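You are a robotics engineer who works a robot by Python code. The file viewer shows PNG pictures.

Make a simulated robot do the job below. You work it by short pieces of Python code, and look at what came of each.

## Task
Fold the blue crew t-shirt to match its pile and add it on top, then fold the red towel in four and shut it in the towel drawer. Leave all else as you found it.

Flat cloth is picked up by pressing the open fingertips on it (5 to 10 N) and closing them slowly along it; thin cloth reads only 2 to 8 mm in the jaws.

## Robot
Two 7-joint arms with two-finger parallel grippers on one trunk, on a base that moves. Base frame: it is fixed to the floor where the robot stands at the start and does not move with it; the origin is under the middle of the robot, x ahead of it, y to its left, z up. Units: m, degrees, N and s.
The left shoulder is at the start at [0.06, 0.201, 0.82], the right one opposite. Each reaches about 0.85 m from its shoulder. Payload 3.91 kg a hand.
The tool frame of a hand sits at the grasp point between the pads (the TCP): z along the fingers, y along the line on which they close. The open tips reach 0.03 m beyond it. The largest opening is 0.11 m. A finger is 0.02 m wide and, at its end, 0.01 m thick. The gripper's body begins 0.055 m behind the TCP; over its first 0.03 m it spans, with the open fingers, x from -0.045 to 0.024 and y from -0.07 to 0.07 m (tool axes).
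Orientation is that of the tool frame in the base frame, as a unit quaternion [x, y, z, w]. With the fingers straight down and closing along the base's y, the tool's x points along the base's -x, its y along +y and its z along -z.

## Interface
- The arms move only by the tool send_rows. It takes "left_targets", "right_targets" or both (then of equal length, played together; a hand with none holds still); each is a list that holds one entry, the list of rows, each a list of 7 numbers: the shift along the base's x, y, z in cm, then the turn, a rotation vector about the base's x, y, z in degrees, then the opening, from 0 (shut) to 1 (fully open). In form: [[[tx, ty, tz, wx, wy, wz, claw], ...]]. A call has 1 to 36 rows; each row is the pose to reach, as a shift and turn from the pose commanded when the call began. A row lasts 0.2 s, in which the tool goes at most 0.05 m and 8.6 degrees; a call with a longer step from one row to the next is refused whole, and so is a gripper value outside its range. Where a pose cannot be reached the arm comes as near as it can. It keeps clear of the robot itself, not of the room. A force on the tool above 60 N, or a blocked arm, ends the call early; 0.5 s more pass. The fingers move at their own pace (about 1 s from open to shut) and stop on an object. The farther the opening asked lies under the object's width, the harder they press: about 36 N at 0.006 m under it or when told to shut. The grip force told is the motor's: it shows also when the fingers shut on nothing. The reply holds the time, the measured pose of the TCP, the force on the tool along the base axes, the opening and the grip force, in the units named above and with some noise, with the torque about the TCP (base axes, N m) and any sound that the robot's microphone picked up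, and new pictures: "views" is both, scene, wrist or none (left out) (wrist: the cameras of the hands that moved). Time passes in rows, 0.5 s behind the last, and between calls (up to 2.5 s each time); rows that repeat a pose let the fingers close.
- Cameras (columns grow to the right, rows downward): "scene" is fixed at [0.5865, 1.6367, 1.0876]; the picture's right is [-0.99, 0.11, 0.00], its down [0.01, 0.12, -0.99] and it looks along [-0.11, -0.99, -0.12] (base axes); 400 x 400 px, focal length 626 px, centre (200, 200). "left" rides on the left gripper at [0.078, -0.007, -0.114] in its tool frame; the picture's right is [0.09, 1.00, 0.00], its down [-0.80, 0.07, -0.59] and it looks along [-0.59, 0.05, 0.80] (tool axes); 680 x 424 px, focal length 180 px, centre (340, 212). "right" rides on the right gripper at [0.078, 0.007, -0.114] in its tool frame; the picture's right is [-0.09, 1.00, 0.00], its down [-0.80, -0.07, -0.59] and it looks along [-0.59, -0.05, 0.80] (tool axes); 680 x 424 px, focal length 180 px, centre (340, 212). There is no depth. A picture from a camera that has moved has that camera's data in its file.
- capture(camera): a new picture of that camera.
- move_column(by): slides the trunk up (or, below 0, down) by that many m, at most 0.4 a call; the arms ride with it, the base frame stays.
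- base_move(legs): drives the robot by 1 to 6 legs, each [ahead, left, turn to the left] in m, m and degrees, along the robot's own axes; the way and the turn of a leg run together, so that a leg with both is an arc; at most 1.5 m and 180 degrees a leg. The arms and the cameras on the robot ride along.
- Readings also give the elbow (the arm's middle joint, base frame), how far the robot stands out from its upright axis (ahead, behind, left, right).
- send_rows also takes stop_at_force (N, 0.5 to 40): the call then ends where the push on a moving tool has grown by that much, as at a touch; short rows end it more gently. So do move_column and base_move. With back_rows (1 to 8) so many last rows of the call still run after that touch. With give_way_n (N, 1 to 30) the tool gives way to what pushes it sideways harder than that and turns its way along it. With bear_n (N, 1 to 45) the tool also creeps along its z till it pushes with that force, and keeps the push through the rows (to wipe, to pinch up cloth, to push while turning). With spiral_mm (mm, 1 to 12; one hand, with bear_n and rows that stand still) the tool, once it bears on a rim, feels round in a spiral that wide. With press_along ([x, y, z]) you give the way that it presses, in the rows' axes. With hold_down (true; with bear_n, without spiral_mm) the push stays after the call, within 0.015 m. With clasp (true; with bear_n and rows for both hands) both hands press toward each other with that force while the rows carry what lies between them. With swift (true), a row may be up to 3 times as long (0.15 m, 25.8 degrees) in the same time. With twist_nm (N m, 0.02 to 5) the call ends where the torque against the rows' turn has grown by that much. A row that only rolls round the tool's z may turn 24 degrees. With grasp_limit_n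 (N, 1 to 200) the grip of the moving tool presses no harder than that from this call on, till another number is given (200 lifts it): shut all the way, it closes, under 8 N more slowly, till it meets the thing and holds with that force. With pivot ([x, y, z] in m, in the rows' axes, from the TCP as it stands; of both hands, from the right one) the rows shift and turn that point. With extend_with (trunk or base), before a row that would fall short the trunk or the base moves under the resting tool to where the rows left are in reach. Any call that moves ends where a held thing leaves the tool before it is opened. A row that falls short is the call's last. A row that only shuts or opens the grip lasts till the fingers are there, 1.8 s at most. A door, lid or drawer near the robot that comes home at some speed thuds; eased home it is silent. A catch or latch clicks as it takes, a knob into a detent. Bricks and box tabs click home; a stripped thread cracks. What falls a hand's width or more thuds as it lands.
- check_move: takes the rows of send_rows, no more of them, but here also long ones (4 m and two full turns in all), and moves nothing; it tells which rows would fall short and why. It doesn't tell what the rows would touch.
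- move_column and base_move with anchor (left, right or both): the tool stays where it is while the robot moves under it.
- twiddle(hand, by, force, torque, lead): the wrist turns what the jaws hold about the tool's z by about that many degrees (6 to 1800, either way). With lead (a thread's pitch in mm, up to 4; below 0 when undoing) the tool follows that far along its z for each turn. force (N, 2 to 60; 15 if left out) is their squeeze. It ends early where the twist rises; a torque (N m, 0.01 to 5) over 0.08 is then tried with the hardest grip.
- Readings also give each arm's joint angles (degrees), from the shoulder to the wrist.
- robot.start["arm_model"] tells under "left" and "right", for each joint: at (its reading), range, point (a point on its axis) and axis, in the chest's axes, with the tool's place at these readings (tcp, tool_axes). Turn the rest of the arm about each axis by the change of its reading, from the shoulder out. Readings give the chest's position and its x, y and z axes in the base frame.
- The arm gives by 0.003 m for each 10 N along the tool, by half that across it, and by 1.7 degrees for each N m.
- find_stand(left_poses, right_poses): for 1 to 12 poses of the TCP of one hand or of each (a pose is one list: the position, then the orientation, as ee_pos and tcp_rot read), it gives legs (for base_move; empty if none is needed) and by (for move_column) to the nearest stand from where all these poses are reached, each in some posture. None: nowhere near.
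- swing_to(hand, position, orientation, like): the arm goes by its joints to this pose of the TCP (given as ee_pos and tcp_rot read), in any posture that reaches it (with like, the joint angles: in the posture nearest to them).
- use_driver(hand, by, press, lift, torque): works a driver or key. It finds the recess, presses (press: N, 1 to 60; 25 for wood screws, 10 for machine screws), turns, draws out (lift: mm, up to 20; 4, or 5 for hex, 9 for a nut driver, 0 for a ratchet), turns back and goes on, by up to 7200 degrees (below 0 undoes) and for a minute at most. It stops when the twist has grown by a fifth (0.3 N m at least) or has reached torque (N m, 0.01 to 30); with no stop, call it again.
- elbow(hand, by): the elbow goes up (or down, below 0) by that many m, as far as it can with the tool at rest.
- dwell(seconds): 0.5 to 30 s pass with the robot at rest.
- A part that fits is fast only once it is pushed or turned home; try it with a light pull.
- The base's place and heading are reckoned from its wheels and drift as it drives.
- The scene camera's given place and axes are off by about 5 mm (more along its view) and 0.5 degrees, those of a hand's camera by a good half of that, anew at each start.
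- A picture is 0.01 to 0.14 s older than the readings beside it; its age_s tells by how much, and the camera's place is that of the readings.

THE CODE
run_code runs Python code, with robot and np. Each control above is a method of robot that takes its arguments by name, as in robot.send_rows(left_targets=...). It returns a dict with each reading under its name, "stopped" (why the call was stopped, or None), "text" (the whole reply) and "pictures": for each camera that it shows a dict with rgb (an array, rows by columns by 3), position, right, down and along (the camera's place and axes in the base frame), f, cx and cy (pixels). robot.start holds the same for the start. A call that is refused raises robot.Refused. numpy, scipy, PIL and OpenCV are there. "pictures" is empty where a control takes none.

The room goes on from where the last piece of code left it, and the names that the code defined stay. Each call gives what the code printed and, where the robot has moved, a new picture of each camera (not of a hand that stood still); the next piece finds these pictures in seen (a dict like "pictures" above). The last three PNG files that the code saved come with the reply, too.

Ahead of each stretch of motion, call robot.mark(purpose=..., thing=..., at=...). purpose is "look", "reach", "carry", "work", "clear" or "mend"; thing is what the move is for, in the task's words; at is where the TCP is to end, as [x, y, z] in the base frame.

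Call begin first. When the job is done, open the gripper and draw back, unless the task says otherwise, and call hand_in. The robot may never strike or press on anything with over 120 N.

Request:
begin()

```text
The code runs in /workdir/runs/start0.
time: 0.0
left_ee_pos: [0.3381, 0.3719, 1.0133]
left_tcp_rot: [-0.001, 1.0, 0.0, 0.0]
left_ft_force: [0.0, 0.0, 0.0]
left_ft_torque: [0.0, 0.0, 0.0]
left_gripper_width: 0.1099
left_grasp_force: 0.1
left_joint angles: [8.2, -3.3, 3.3, 75.5, -20.5, 105.0, -10.7]
left_elbow: [0.041, 0.315, 1.138]
right_ee_pos: [0.304, 0.0554, 0.9471]
right_tcp_rot: [0.0, 1.0, -0.001, -0.001]
right_ft_force: [0.0, 0.0, 0.0]
right_ft_torque: [0.0, 0.0, 0.0]
right_gripper_width: 0.1099
right_grasp_force: 0.0
right_joint angles: [-46.8, 23.0, 12.2, 83.6, -15.0, 91.3, 60.7]
right_elbow: [0.15, -0.217, 1.146]
trunk travel left (down, up): [-0.264, 0.326]
robot x, y, heading: [0.0037, 0.0006, -0.2]
stands out: [0.38, 0.29, 0.44, 0.3]
chest position: [0.0009, 0.0007, 0.8202]
chest axes: [[1.0, 0.0, -0.0011], [0.0, 1.0, -0.0009], [0.0011, 0.0009, 1.0]]
at 0 s; pictures: scene, right, left
```

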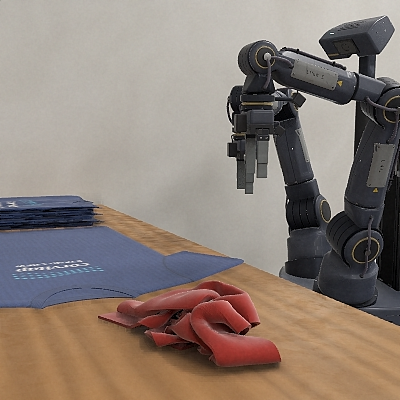

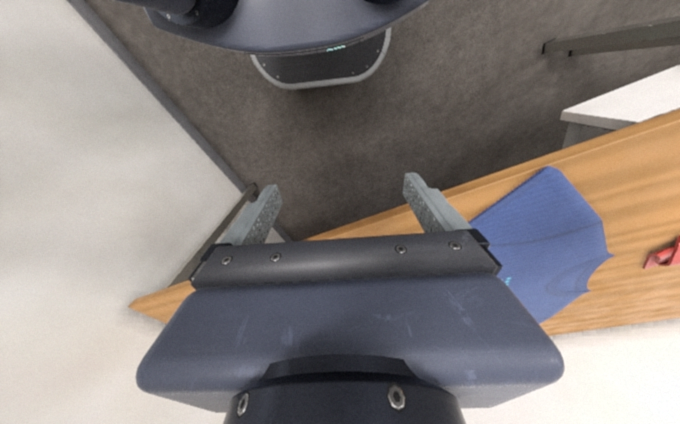

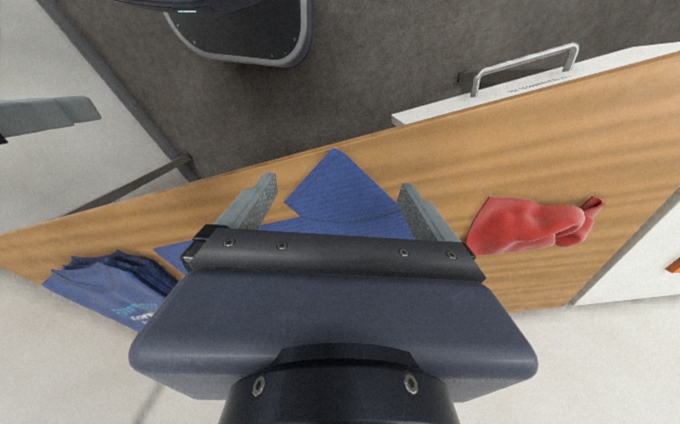

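```python
import numpy as np, cv2, json
from PIL import Image
print(robot.start.keys())
for k,v in robot.start['pictures'].items():
    print(k,{a:(b if a!='rgb' else b.shape) for a,b in v.items()})
print(robot.start['arm_model'])
print(robot.start['text'])
def save(p,name,s=2,crop=None):
    im=p['rgb'] if isinstance(p,dict) else p
    if crop: im=im[crop[1]:crop[3],crop[0]:crop[2]]
    im=cv2.resize(im,None,fx=s,fy=s,interpolation=cv2.INTER_CUBIC)
    Image.fromarray(im).save(name)
P0=robot.start['pictures']
save(P0['scene'],'s.png',3)
save(P0['left'],'l.png',2)
save(P0['right'],'r.png',2)
```

```text
dict_keys(['stopped', 'text', 'time', 'left_ee_pos', 'left_tcp_rot', 'left_ft_force', 'left_ft_torque', 'left_gripper_width', 'left_grasp_force', 'left_joint angles', 'left_elbow', 'right_ee_pos', 'right_tcp_rot', 'right_ft_force', 'right_ft_torque', 'right_gripper_width', 'right_grasp_force', 'right_joint angles', 'right_elbow', 'trunk travel left (down, up)', 'robot x, y, heading', 'stands out', 'chest position', 'chest axes', 'pictures', 'arm_model'])
scene {'position': array([0.5865, 1.6367, 1.0876]), 'right': array([-0.9943,  0.107 ,  0.    ]), 'down': array([ 0.0131,  0.1216, -0.9925]), 'along': array([-0.1062, -0.9868, -0.1223]), 'f': 626.0, 'cx': 200.0, 'cy': 200.0, 'age_s': 0.096, 'rgb': (400, 400, 3)}
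right {'position': array([0.2252, 0.0632, 1.0608]), 'right': array([ 8.860e-02,  9.961e-01, -5.000e-04]), 'down': array([ 0.8012, -0.0709,  0.5943]), 'along': array([ 0.5919, -0.053 , -0.8043]), 'f': 180.3, 'cx': 340.0, 'cy': 212.0, 'age_s': 0.031, 'rgb': (424, 680, 3)}
left {'position': array([0.2595, 0.365 , 1.1265]), 'right': array([-8.840e-02,  9.961e-01,  3.000e-04]), 'down': array([0.8007, 0.0709, 0.5949]), 'along': array([ 0.5924,  0.0528, -0.8039]), 'f': 180.3, 'cx': 340.0, 'cy': 212.0, 'age_s': 0.018, 'rgb': (424, 680, 3)}
{'left': {'at': [8.18, -3.27, 3.26, 75.48, -20.54, 104.98, -10.71], 'range': [[-129.0, 129.0], [-84.0, 118.0], [-147.0, 147.0], [2.0, 152.0], [-164.0, 164.0], [-115.0, 115.0], [-172.0, 172.0]], 'point': [[0.0593, 0.1456, -0.1508], [0.0591, 0.2007, 0.0005], [0.0533, 0.2346, 0.0959], [0.0397, 0.3136, 0.3185], [0.1344, 0.3316, 0.3445], [0.3356, 0.3698, 0.3997], [0.3357, 0.3699, 0.3297]], 'axis': [[-0.001, 0.3421, 0.9397], [-0.142, 0.9301, -0.3388], [0.0575, -0.3339, -0.9409], [-0.0855, 0.9373, -0.3379], [-0.9485, -0.1804, -0.2604], [-0.1871, 0.9823, 0.0009], [-0.0018, -0.0013, 1.0]], 'slides': [False, False, False, False, False, False, False], 'tcp': [0.336, 0.3701, 0.1947], 'tool_axes': [[-1.0, -0.0013, -0.0018], [-0.0013, 1.0, 0.0013], [0.0018, 0.0013, -1.0]]}, 'right': {'at': [-46.82, 23.03, 12.16, 83.64, -14.97, 91.28, 60.73], 'range': [[-129.0, 129.0], [-84.0, 118.0], [-147.0, 147.0], [2.0, 152.0], [-164.0, 164.0], [-115.0, 115.0], [-172.0, 172.0]], 'point': [[0.0593, -0.1468, -0.151], [0.0591, -0.2021, 0.0001], [0.0862, -0.207, 0.0977], [0.1493, -0.2185, 0.3255], [0.1981, -0.1314, 0.3278], [0.3018, 0.0536, 0.3328], [0.3018, 0.0537, 0.2628]], 'axis': [[0.001, 0.3437, -0.9391], [-0.7295, 0.6426, 0.2344], [0.2667, -0.0484, 0.9626], [-0.8458, 0.4671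, 0.2578], [0.4888, 0.8721, 0.0235], [-0.8723, 0.4889, -0.0005], [0.001, 0.0007, -1.0]], 'slides': [False, False, False, False, False, False, False], 'tcp': [0.302, 0.0537, 0.1278], 'tool_axes': [[-1.0, 0.0, -0.001], [0.0, 1.0, 0.0007], [0.001, 0.0007, -1.0]]}}
time: 0.0
left_ee_pos: [0.3381, 0.3719, 1.0133]
left_tcp_rot: [-0.001, 1.0, 0.0, 0.0]
left_ft_force: [0.0, 0.0, 0.0]
left_ft_torque: [0.0, 0.0, 0.0]
left_gripper_width: 0.1099
left_grasp_force: 0.1
left_joint angles: [8.2, -3.3, 3.3, 75.5, -20.5, 105.0, -10.7]
left_elbow: [0.041, 0.315, 1.138]
right_ee_pos: [0.304, 0.0554, 0.9471]
right_tcp_rot: [0.0, 1.0, -0.001, -0.001]
right_ft_force: [0.0, 0.0, 0.0]
right_ft_torque: [0.0, 0.0, 0.0]
right_gripper_width: 0.1099
right_grasp_force: 0.0
right_joint angles: [-46.8, 23.0, 12.2, 83.6, -15.0, 91.3, 60.7]
right_elbow: [0.15, -0.217, 1.146]
trunk travel left (down, up): [-0.264, 0.326]
robot x, y, heading: [0.0037, 0.0006, -0.2]
stands out: [0.38, 0.29, 0.44, 0.3]
chest position: [0.0009, 0.0007, 0.8202]
chest axes: [[1.0, 0.0, -0.0011], [0.0, 1.0, -0.0009], [0.0011, 0.0009, 1.0]]
at 0 s; pictures: s.png, l.png, r.png
```

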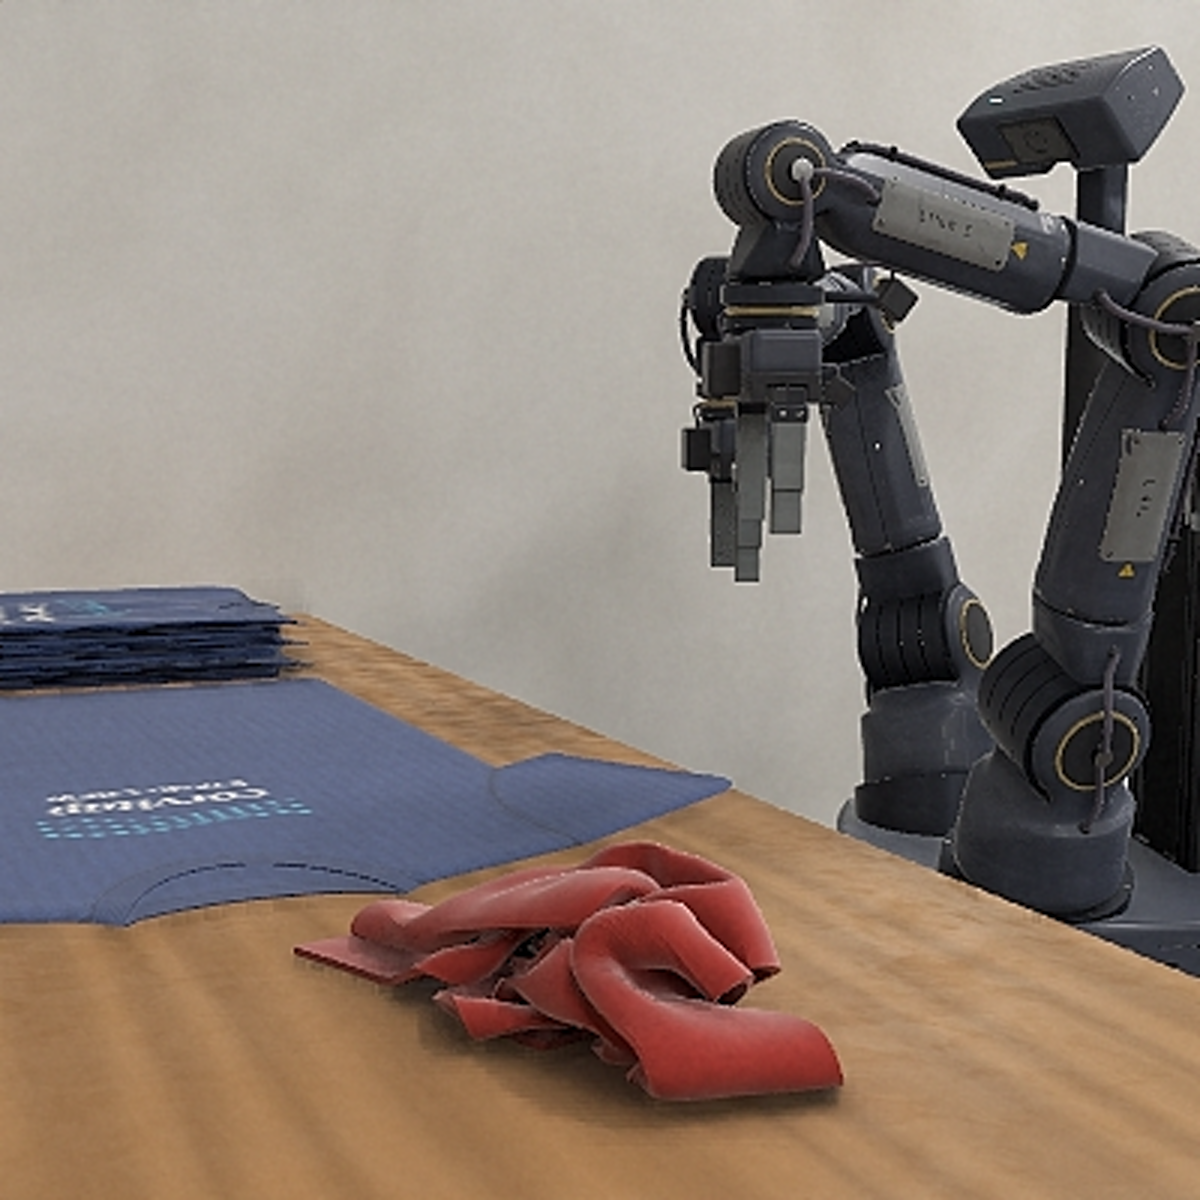

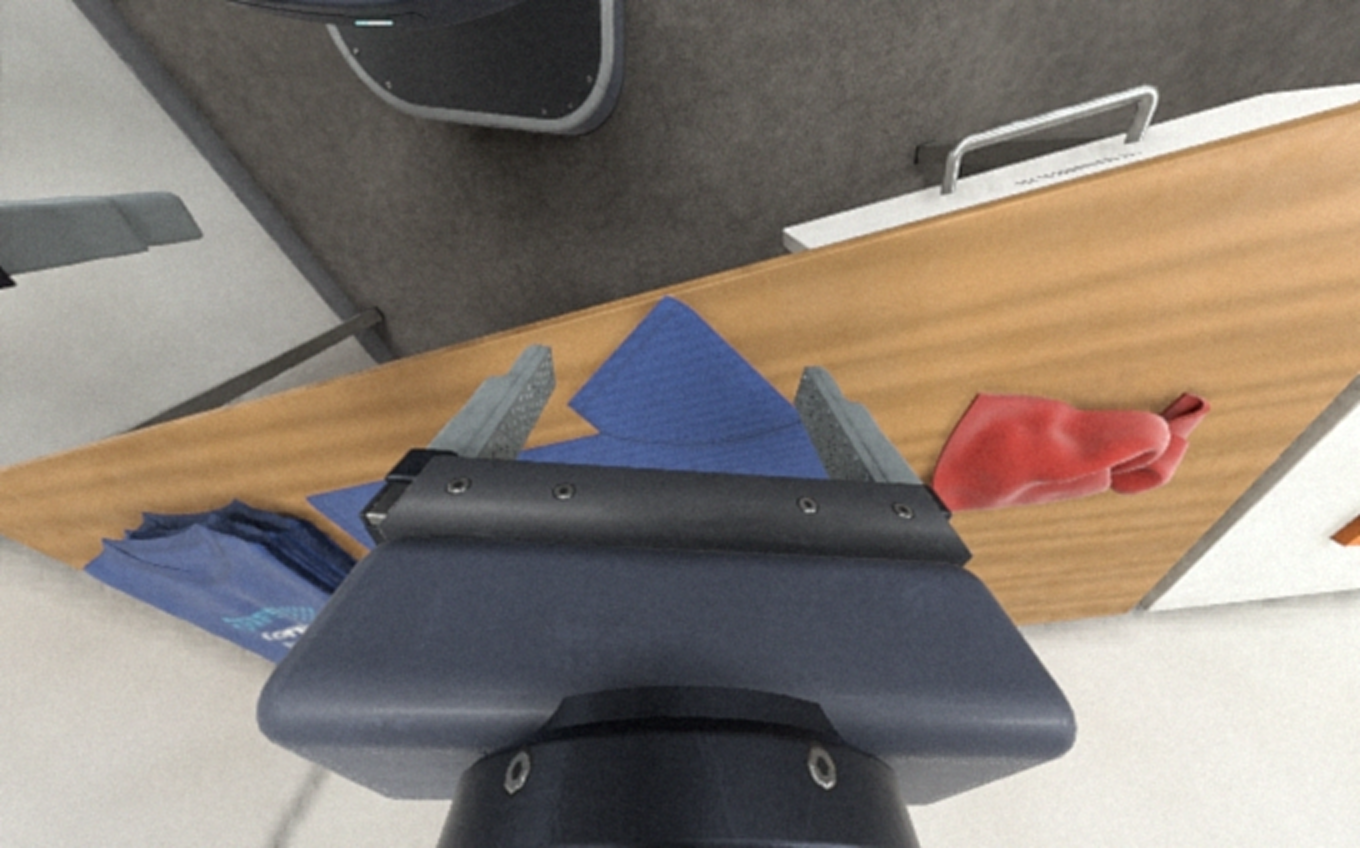

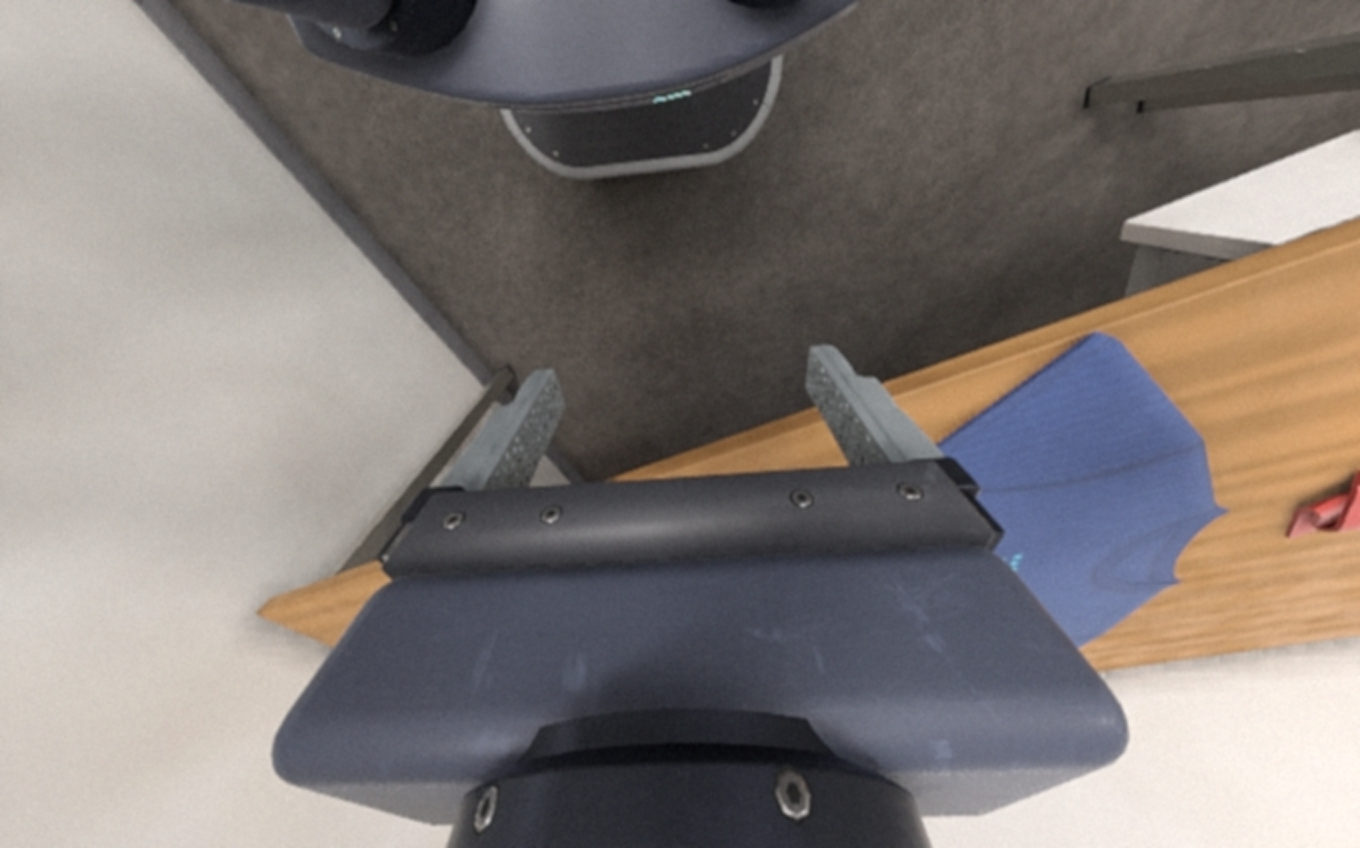

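```python
def ray(p,u,v):
    d=np.array(p['along'])+np.array(p['right'])*(u-p['cx'])/p['f']+np.array(p['down'])*(v-p['cy'])/p['f']
    return np.array(p['position']),d/np.linalg.norm(d)
def tri(*obs):
    A=np.zeros((3,3));b=np.zeros(3)
    R=[ray(*o) for o in obs]
    for o,d in R:
        M=np.eye(3)-np.outer(d,d);A+=M;b+=M@o
    x=np.linalg.solve(A,b)
    return x.round(4),[round(float(np.linalg.norm(np.cross(x-o,d))),4) for o,d in R]
def onz(p,u,v,z):
    o,d=ray(p,u,v);return o+d*(z-o[2])/d[2]
def proj(p,X):
    X=np.asarray(X,float)-np.array(p['position'])
    a=X@np.array(p['along'])
    return np.stack([p['cx']+p['f']*(X@np.array(p['right']))/a,p['cy']+p['f']*(X@np.array(p['down']))/a],-1),a
S,L,R=P0['scene'],P0['left'],P0['right']
print('sleeve top tip',tri((S,733/3,783/3),(L,672/2,297/2),(R,1105/2,333/2)))
print('sleeve under tip',tri((S,553/3,754/3),(L,569/2,404/2)))
print('hem',tri((S,318/3,679/3),(L,307/2,497/2)))
print('neck1',tri((S,408/3,892/3),(R,1227/2,511/2)))
print('neck2',tri((S,128/3,925/3),(R,1181/2,581/2)))
print('towel corner',tri((S,294/3,950/3),(R,1287/2,535/2)))
print('table corner',tri((S,302/3,614/3),(R,258/2,613/2)))
print('drawer corner',tri((L,784/2,229/2),(R,1126/2,222/2)))
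```

```text
sleeve top tip (array([0.3581, 0.3686, 0.8024]), [0.0023, 0.0022, 0.0018])
sleeve under tip (array([0.4768, 0.2671, 0.8048]), [0.0032, 0.0032])
hem (array([ 0.6617, -0.0925,  0.8025]), [0.0009, 0.0009])
neck1 (array([0.5841, 0.626 , 0.8022]), [0.0003, 0.0003])
neck2 (array([0.7275, 0.6769, 0.8031]), [0.0002, 0.0002])
towel corner (array([0.6388, 0.7312, 0.8026]), [0.0021, 0.0021])
table corner (array([ 0.7022, -0.5971,  0.8003]), [0.0017, 0.0017])
drawer corner (array([0.3141, 0.4893, 0.6629]), [0.0006, 0.0006])
at 0 s; pictures: none, as the robot has not moved
```

```python
def topview(p,z=0.802,xr=(0.0,1.5),yr=(-0.9,1.5),res=0.002,grid=0.1,fr=None):
    # image: up = +x, left = +y  (optionally in frame fr=(origin2d,angle))
    xs=np.arange(xr[1],xr[0],-res); ys=np.arange(yr[1],yr[0],-res)
    X,Y=np.meshgrid(xs,ys,indexing='ij')
    if fr is not None:
        o,a=fr; c,s=np.cos(a),np.sin(a)
        Xw=o[0]+c*X-s*Y; Yw=o[1]+s*X+c*Y
    else: Xw,Yw=X,Y
    Pw=np.stack([Xw,Yw,np.full_like(X,z)],-1)
    uv,a=proj(p,Pw)
    uv[a<0.01]=-100
    im=cv2.remap(p['rgb'],(uv[...,0]-0.5).astype(np.float32),(uv[...,1]-0.5).astype(np.float32),cv2.INTER_CUBIC)
    im=np.ascontiguousarray(im)
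    if grid:
        ov=im.copy()
        for x in np.arange(np.ceil(xr[0]/grid)*grid,xr[1],grid):
            r=int(round((xr[1]-x)/res)); cv2.line(ov,(0,r),(im.shape[1],r),(255,255,0),1)
        for y in np.arange(np.ceil(yr[0]/grid)*grid,yr[1],grid):
            c_=int(round((yr[1]-y)/res)); cv2.line(ov,(c_,0),(c_,im.shape[0]),(255,255,0),1)
        im=cv2.addWeighted(ov,0.3,im,0.7,0)
        for x in np.arange(np.ceil(xr[0]/grid)*grid,xr[1],grid):
            r=int(round((xr[1]-x)/res)); cv2.putText(im,'%.2f'%x,(2,r-2),0,0.4,(0,255,0),1)
        for y in np.arange(np.ceil(yr[0]/grid)*grid,yr[1],grid):
            c_=int(round((yr[1]-y)/res)); cv2.putText(im,'%.2f'%y,(c_+2,12),0,0.4,(0,255,0),1)
    return im
for n,p in (('s',S),('l',L),('r',R)):
    Image.fromarray(topview(p,xr=(-0.1,1.7))).save(n+'.png')
```

```text
at 0 s; pictures: s.png, l.png, r.png
```

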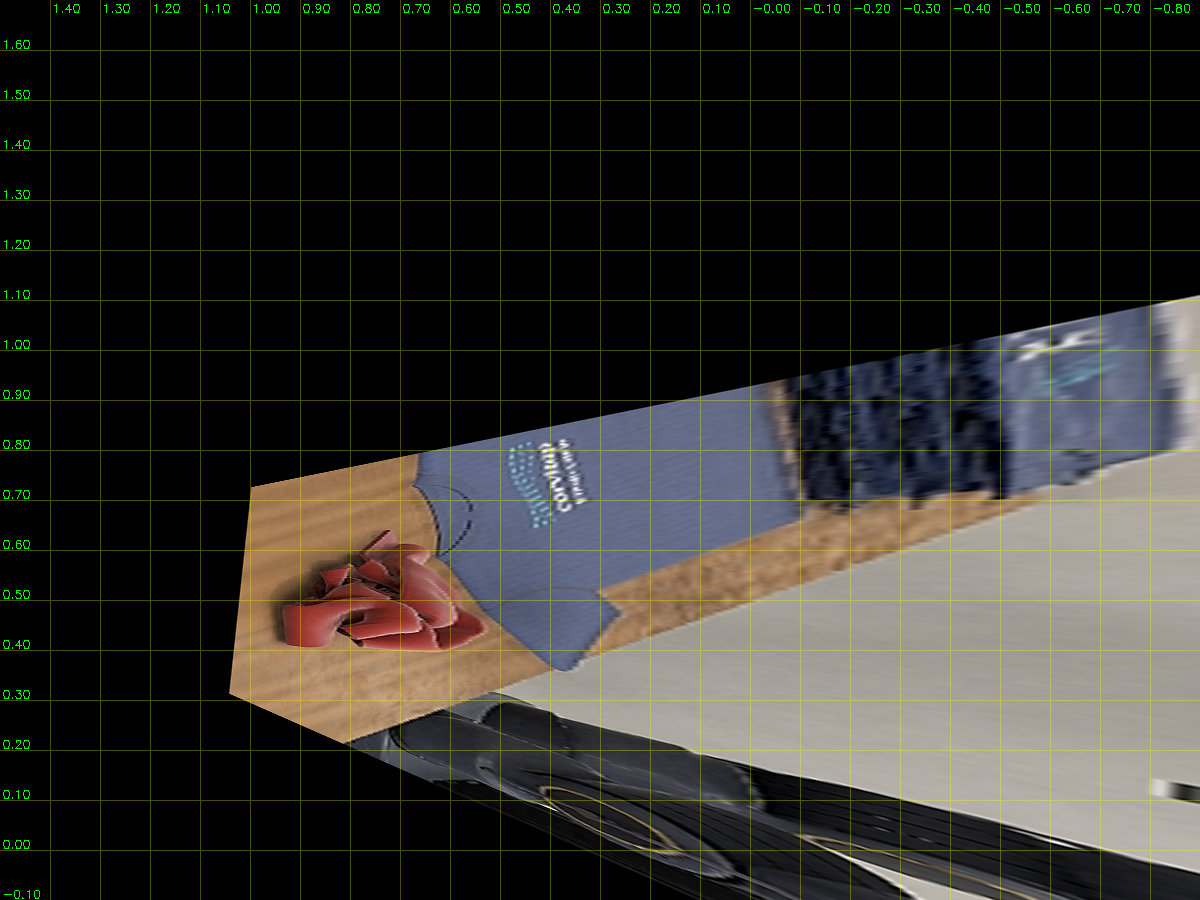

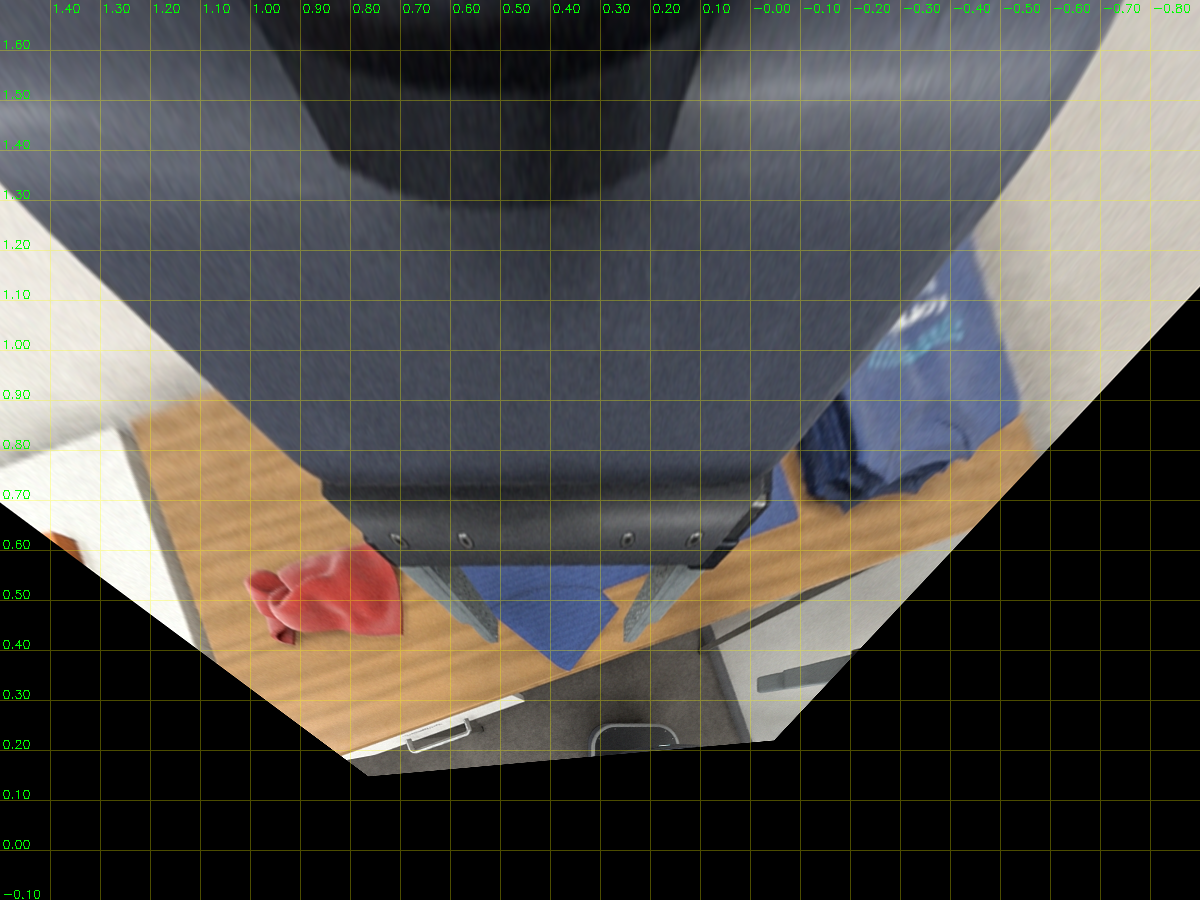

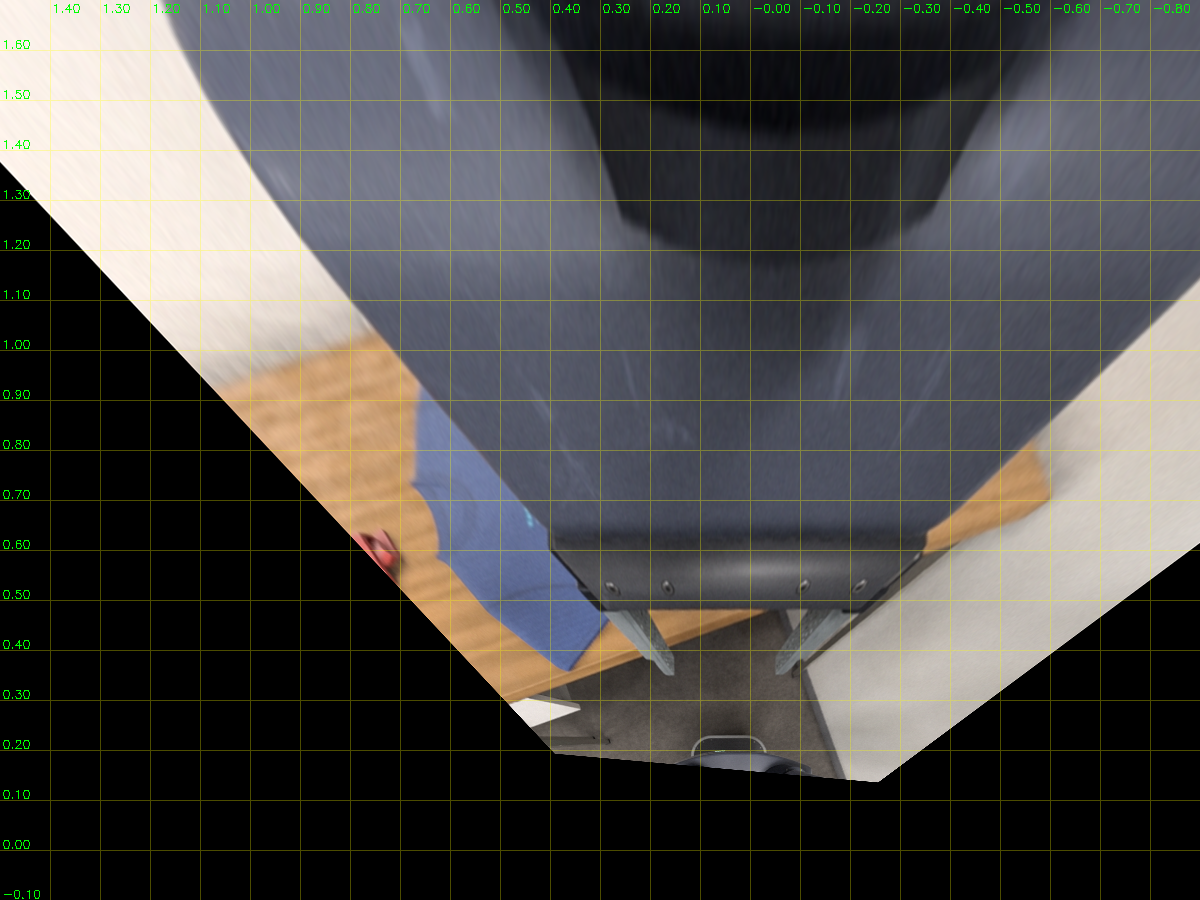

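```python
# table edge
pts=[onz(L,u/2,v/2,0.80) for u,v in [(100,440),(400,361),(700,281),(1000,201),(1340,110)]]+[onz(S,u/3,v/3,0.80) for u,v in [(302,614),(835,830),(1195,972)]]
pts=np.array(pts);print(pts.round(3))
k=np.polyfit(pts[:,1],pts[:,0],1);print(k,np.degrees(np.arctan(-k[0])))
A=np.arctan(-k[0])
def toT(p):
    p=np.asarray(p,float);c,s=np.cos(A),np.sin(A)
    return np.array([c*p[0]+s*p[1],-s*p[0]+c*p[1]]+list(p[2:]))
def toW(p):
    p=np.asarray(p,float);c,s=np.cos(A),np.sin(A)
    return np.array([c*p[0]-s*p[1],s*p[0]+c*p[1]]+list(p[2:]))
for n,p in dict(slv=[.3581,.3686],slv2=[.4768,.2671],hem=[.6617,-.0925],n1=[.5841,.626],n2=[.7275,.6769],tc=[.7022,-.5971],dr=[.3141,.4893]).items(): print(n,toT(p).round(3))
print('led',tri((L,374/2,22/2),(R,672/2,97/2)))
print('base screws',tri((L,544/2,111/2),(R,706/2,146/2)), tri((L,385/2,83/2),(R,556/2,153/2)))
print('pile top corner',tri((L,103/2,539/2),(S,222/3,586/3)))
save(S,'s.png',6,(0,180,200,320))
save(L,'l.png',7,(20,230,200,350))
save(L,'r.png',5,(380,20,680,140))
```

```text
[[ 0.583 -0.284  0.8  ]
 [ 0.447  0.101  0.8  ]
 [ 0.344  0.39   0.8  ]
 [ 0.265  0.614  0.8  ]
 [ 0.194  0.813  0.8  ]
 [ 0.701 -0.587  0.8  ]
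 [ 0.316  0.506  0.8  ]
 [ 0.209  0.799  0.8  ]]
[-0.35538356  0.48685338] 19.564376493780447
slv [0.461 0.227]
slv2 [0.539 0.092]
hem [ 0.593 -0.309]
n1 [0.76  0.394]
n2 [0.912 0.394]
tc [ 0.462 -0.798]
dr [0.46  0.356]
led (array([0.1801, 0.0595, 0.6122]), [0.0005, 0.0005])
base screws (array([0.2132, 0.1103, 0.2514]), [0.0004, 0.0004]) (array([ 0.2007, -0.1523,  0.2736]), [0.0011, 0.0011])
pile top corner (array([ 0.766 , -0.3986,  0.8368]), [0.0214, 0.0214])
at 0 s; pictures: s.png, l.png, r.png
```

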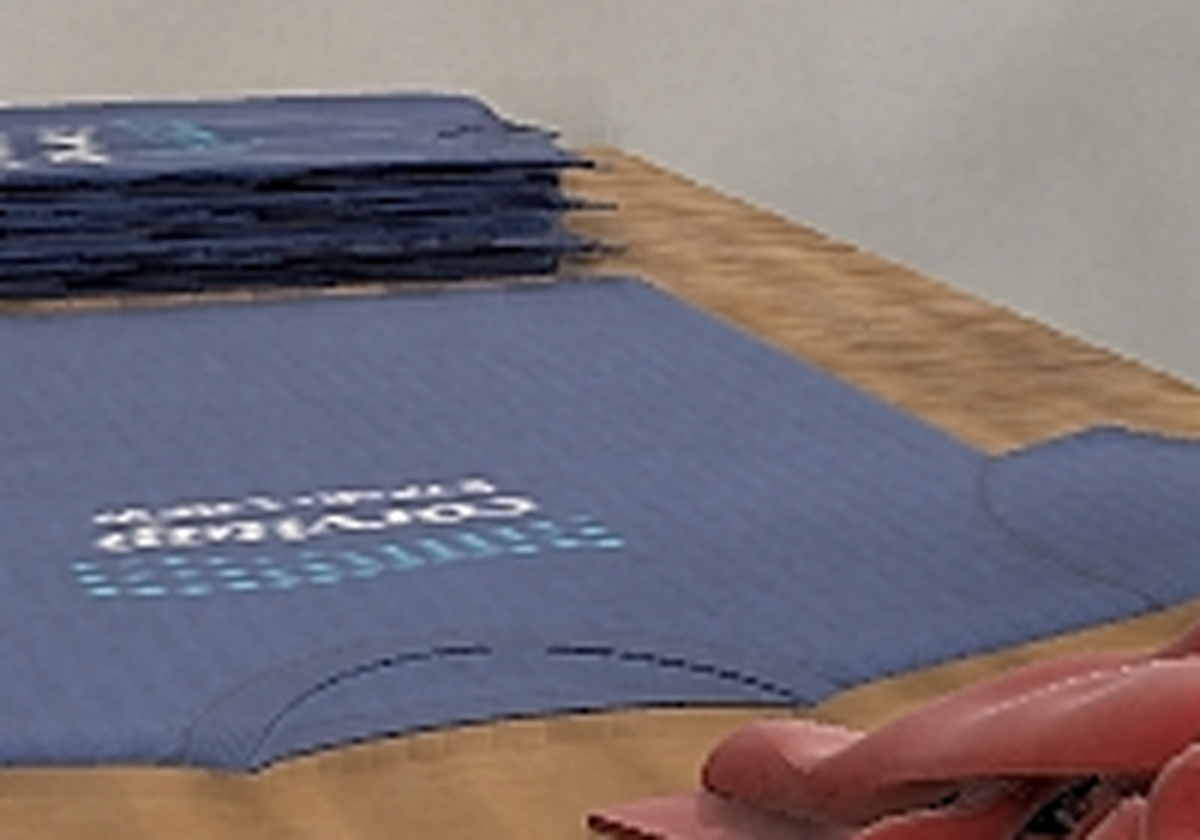

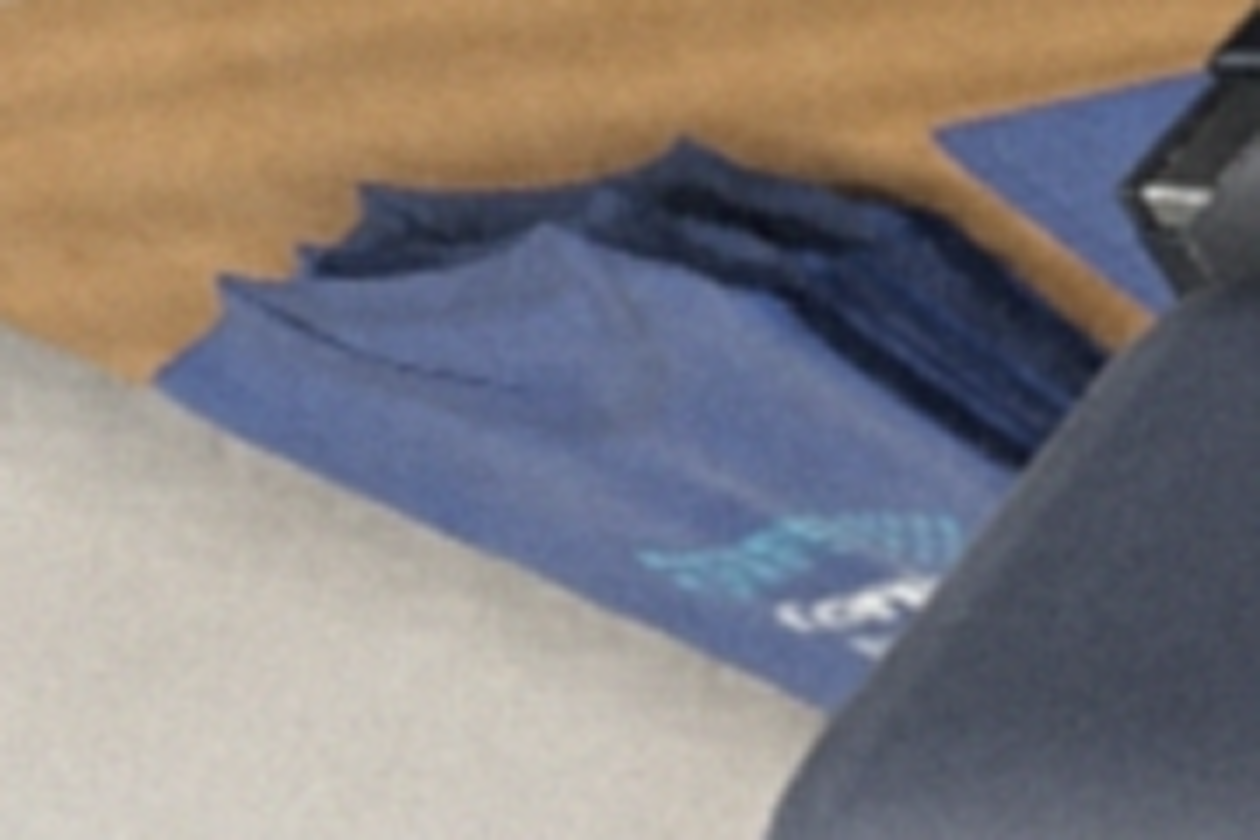

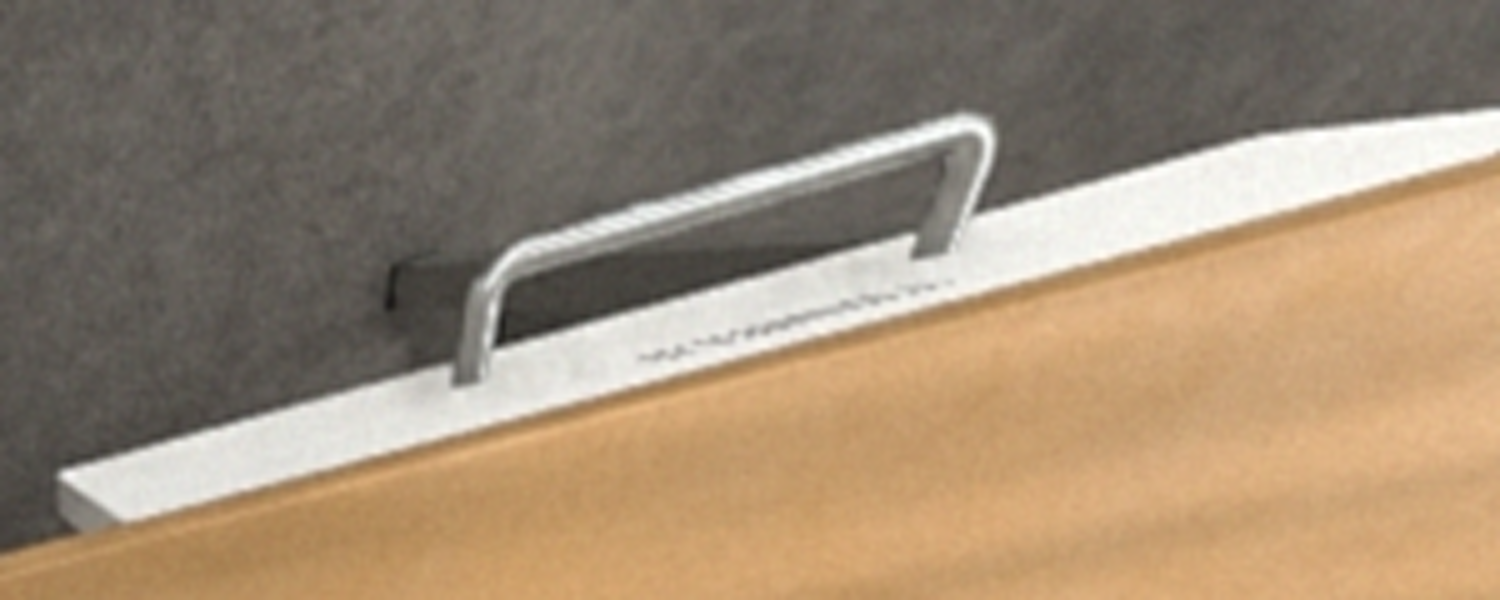

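```python
for n,a,b in [('near collar',(97.9,261.9),(99.2,207.2)),('far collar',(51.4,269.3),(92.8,202.2)),('far sh',(42.1,284),(79.2,196.2)),('low near collar',(20+685/7,230+135/7),(628/6,180+249/6))]:
    x,e=tri((L,*a),(S,*b));print(n,toT(x).round(3),e)
FT=((0,0),A)
Image.fromarray(topview(L,z=0.86,xr=(0.4,1.3),yr=(-0.9,-0.1),res=0.001,grid=0.05,fr=FT)).save('l.png')
Image.fromarray(topview(S,z=0.802,xr=(0.4,1.3),yr=(-0.5,0.9),res=0.001,grid=0.05,fr=FT)).save('s.png')
```

```text
near collar [ 0.575 -0.427  0.839] [0.0031, 0.0031]
far collar [ 0.56  -0.552  0.842] [0.0016, 0.0016]
far sh [ 0.589 -0.605  0.858] [0.0018, 0.0018]
low near collar [ 0.57  -0.398  0.803] [0.0007, 0.0007]
at 0 s; pictures: l.png, s.png
```

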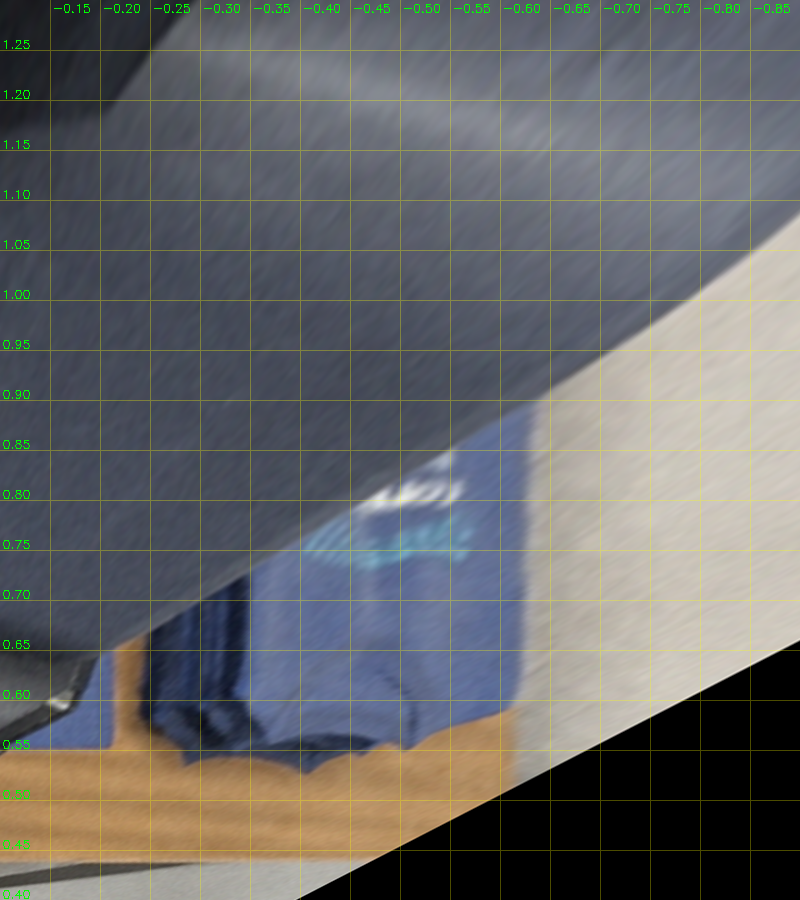

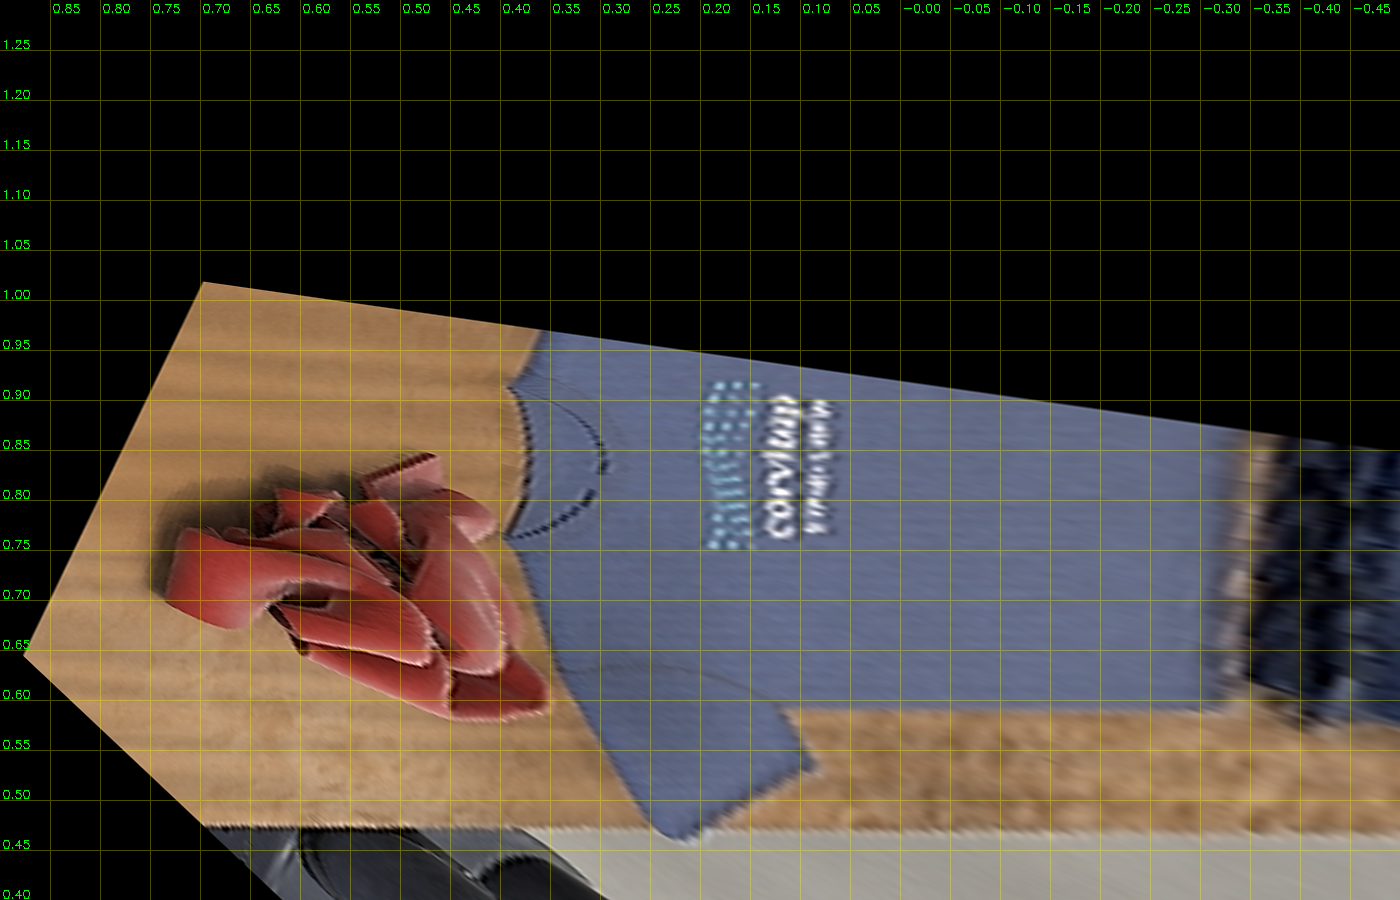

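```python
robot.mark(purpose='reach',thing='blue crew t-shirt',at=[0.338,0.372,1.31])
r=robot.move_column(by=0.30)
print(r['text'])
```

```text
time: 4.2
left_ee_pos: [0.3385, 0.372, 1.3129]
left_tcp_rot: [-0.001, 1.0, -0.001, -0.001]
left_ft_force: [-0.3, -0.2, 0.0]
left_ft_torque: [0.03, -0.03, 0.01]
left_gripper_width: 0.1099
left_grasp_force: 0.0
left_joint angles: [9.3, -3.2, 4.3, 75.4, -20.4, 105.1, -10.7]
left_elbow: [0.041, 0.314, 1.438]
right_ee_pos: [0.3042, 0.0561, 1.2469]
right_tcp_rot: [0.0, 1.0, -0.001, -0.001]
right_ft_force: [0.1, 0.2, 0.1]
right_ft_torque: [-0.03, 0.02, 0.0]
right_gripper_width: 0.1099
right_grasp_force: 0.0
right_joint angles: [-46.9, 23.1, 12.2, 83.5, -15.0, 91.4, 60.8]
right_elbow: [0.151, -0.217, 1.445]
trunk travel left (down, up): [-0.564, 0.026]
robot x, y, heading: [0.0037, 0.0006, -0.2]
stands out: [0.38, 0.29, 0.44, 0.3]
chest position: [0.0012, 0.001, 1.1195]
chest axes: [[1.0, 0.0, -0.0011], [0.0, 1.0, -0.0009], [0.0011, 0.0009, 1.0]]
at 4 s; pictures: scene, right, left
```

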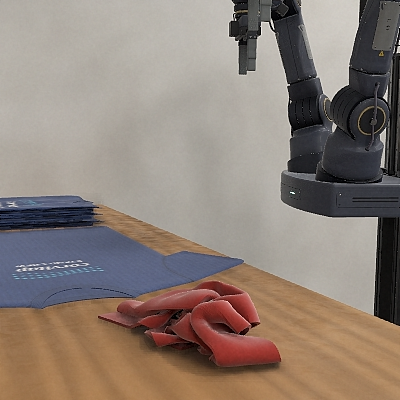

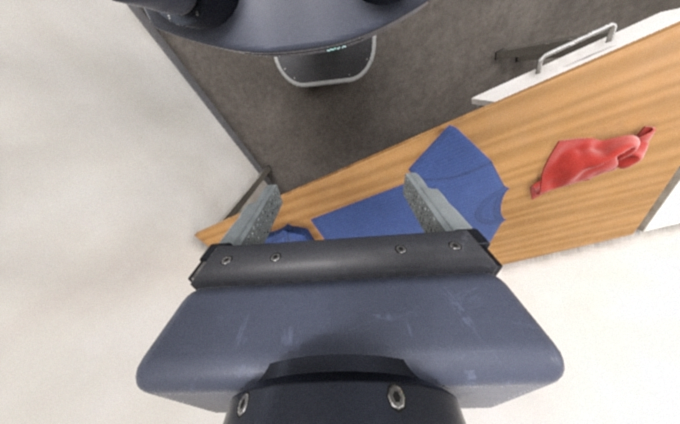

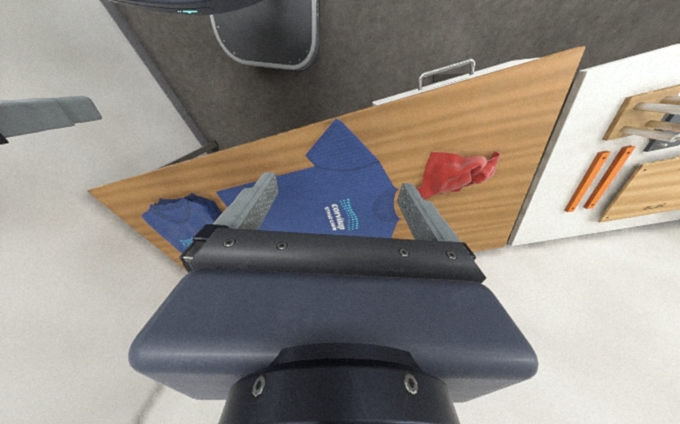

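```python
P1={k:v for k,v in seen.items()}
last=r
def leg_to(u,v,hd=None):
    x,y,h=last['robot x, y, heading']
    W=toW([u,v]); hd=np.degrees(A) if hd is None else hd
    th=np.radians(hd-h); d=W-np.array([x,y]); a=np.radians(h)+th/2
    b=np.array([np.cos(a)*d[0]+np.sin(a)*d[1],-np.sin(a)*d[0]+np.cos(a)*d[1]])/np.sinc(th/2/np.pi)
    return [float(b[0]),float(b[1]),float(np.degrees(th))]
lg=leg_to(0.315,0.03);print(lg)
robot.mark(purpose='reach',thing='blue crew t-shirt',at=list(toW([0.65,0.40,1.31])))
last=robot.base_move(legs=[lg])
print(last['text'])
print(toT(last['robot x, y, heading'][:2]))
```

```text
[0.30292906829521593, 0.08406307041282533, 19.764376493780446]
time: 6.7
left_ee_pos: [0.4742, 0.6009, 1.3131]
left_tcp_rot: [-0.175, 0.985, -0.001, -0.001]
left_ft_force: [0.0, -0.1, 0.1]
left_ft_torque: [0.01, 0.0, 0.01]
left_gripper_width: 0.1099
left_grasp_force: 0.1
left_joint angles: [9.3, -3.2, 4.3, 75.2, -20.5, 105.2, -10.8]
left_elbow: [0.215, 0.444, 1.438]
right_ee_pos: [0.5504, 0.2922, 1.247]
right_tcp_rot: [-0.174, 0.985, -0.001, -0.002]
right_ft_force: [0.1, 0.2, -0.4]
right_ft_torque: [-0.03, 0.0, 0.01]
right_gripper_width: 0.1099
right_grasp_force: 0.0
right_joint angles: [-46.8, 23.2, 12.2, 83.4, -15.0, 91.5, 60.7]
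right_elbow: [0.499, -0.017, 1.445]
trunk travel left (down, up): [-0.564, 0.026]
robot x, y, heading: [0.2835, 0.1335, 20.0]
stands out: [0.38, 0.29, 0.44, 0.3]
chest position: [0.2844, 0.1365, 1.1195]
chest axes: [[0.9394, 0.3428, -0.0014], [-0.3428, 0.9394, -0.001], [0.001, 0.0014, 1.0]]
[0.31183695 0.03085804]
at 7 s; pictures: scene, right, left
```

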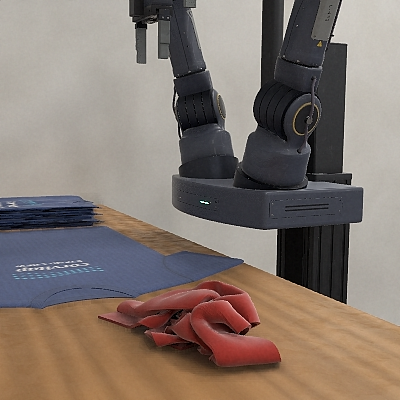

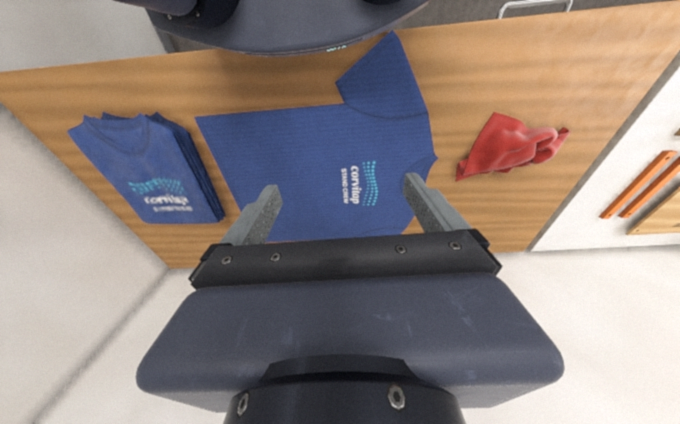

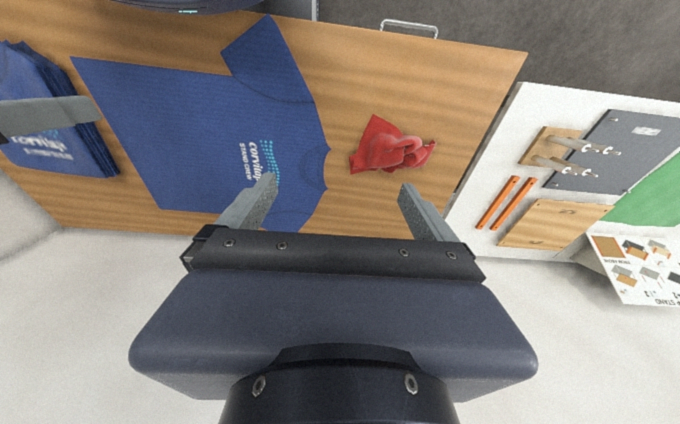

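```python
P2={k:v for k,v in seen.items()}
Image.fromarray(topview(P2['left'],z=0.802,xr=(0.35,1.3),yr=(-0.85,1.0),res=0.00125,grid=0.05,fr=FT)).save('l.png')
Image.fromarray(topview(P2['right'],z=0.802,xr=(0.35,1.3),yr=(-0.85,1.0),res=0.00125,grid=0.05,fr=FT)).save('r.png')
Image.fromarray(topview(P2['right'],z=0.858,xr=(0.5,1.05),yr=(-0.75,-0.2),res=0.000625,grid=0.05,fr=FT)).save('p.png')
```

```text
at 7 s; pictures: l.png, r.png, p.png
```

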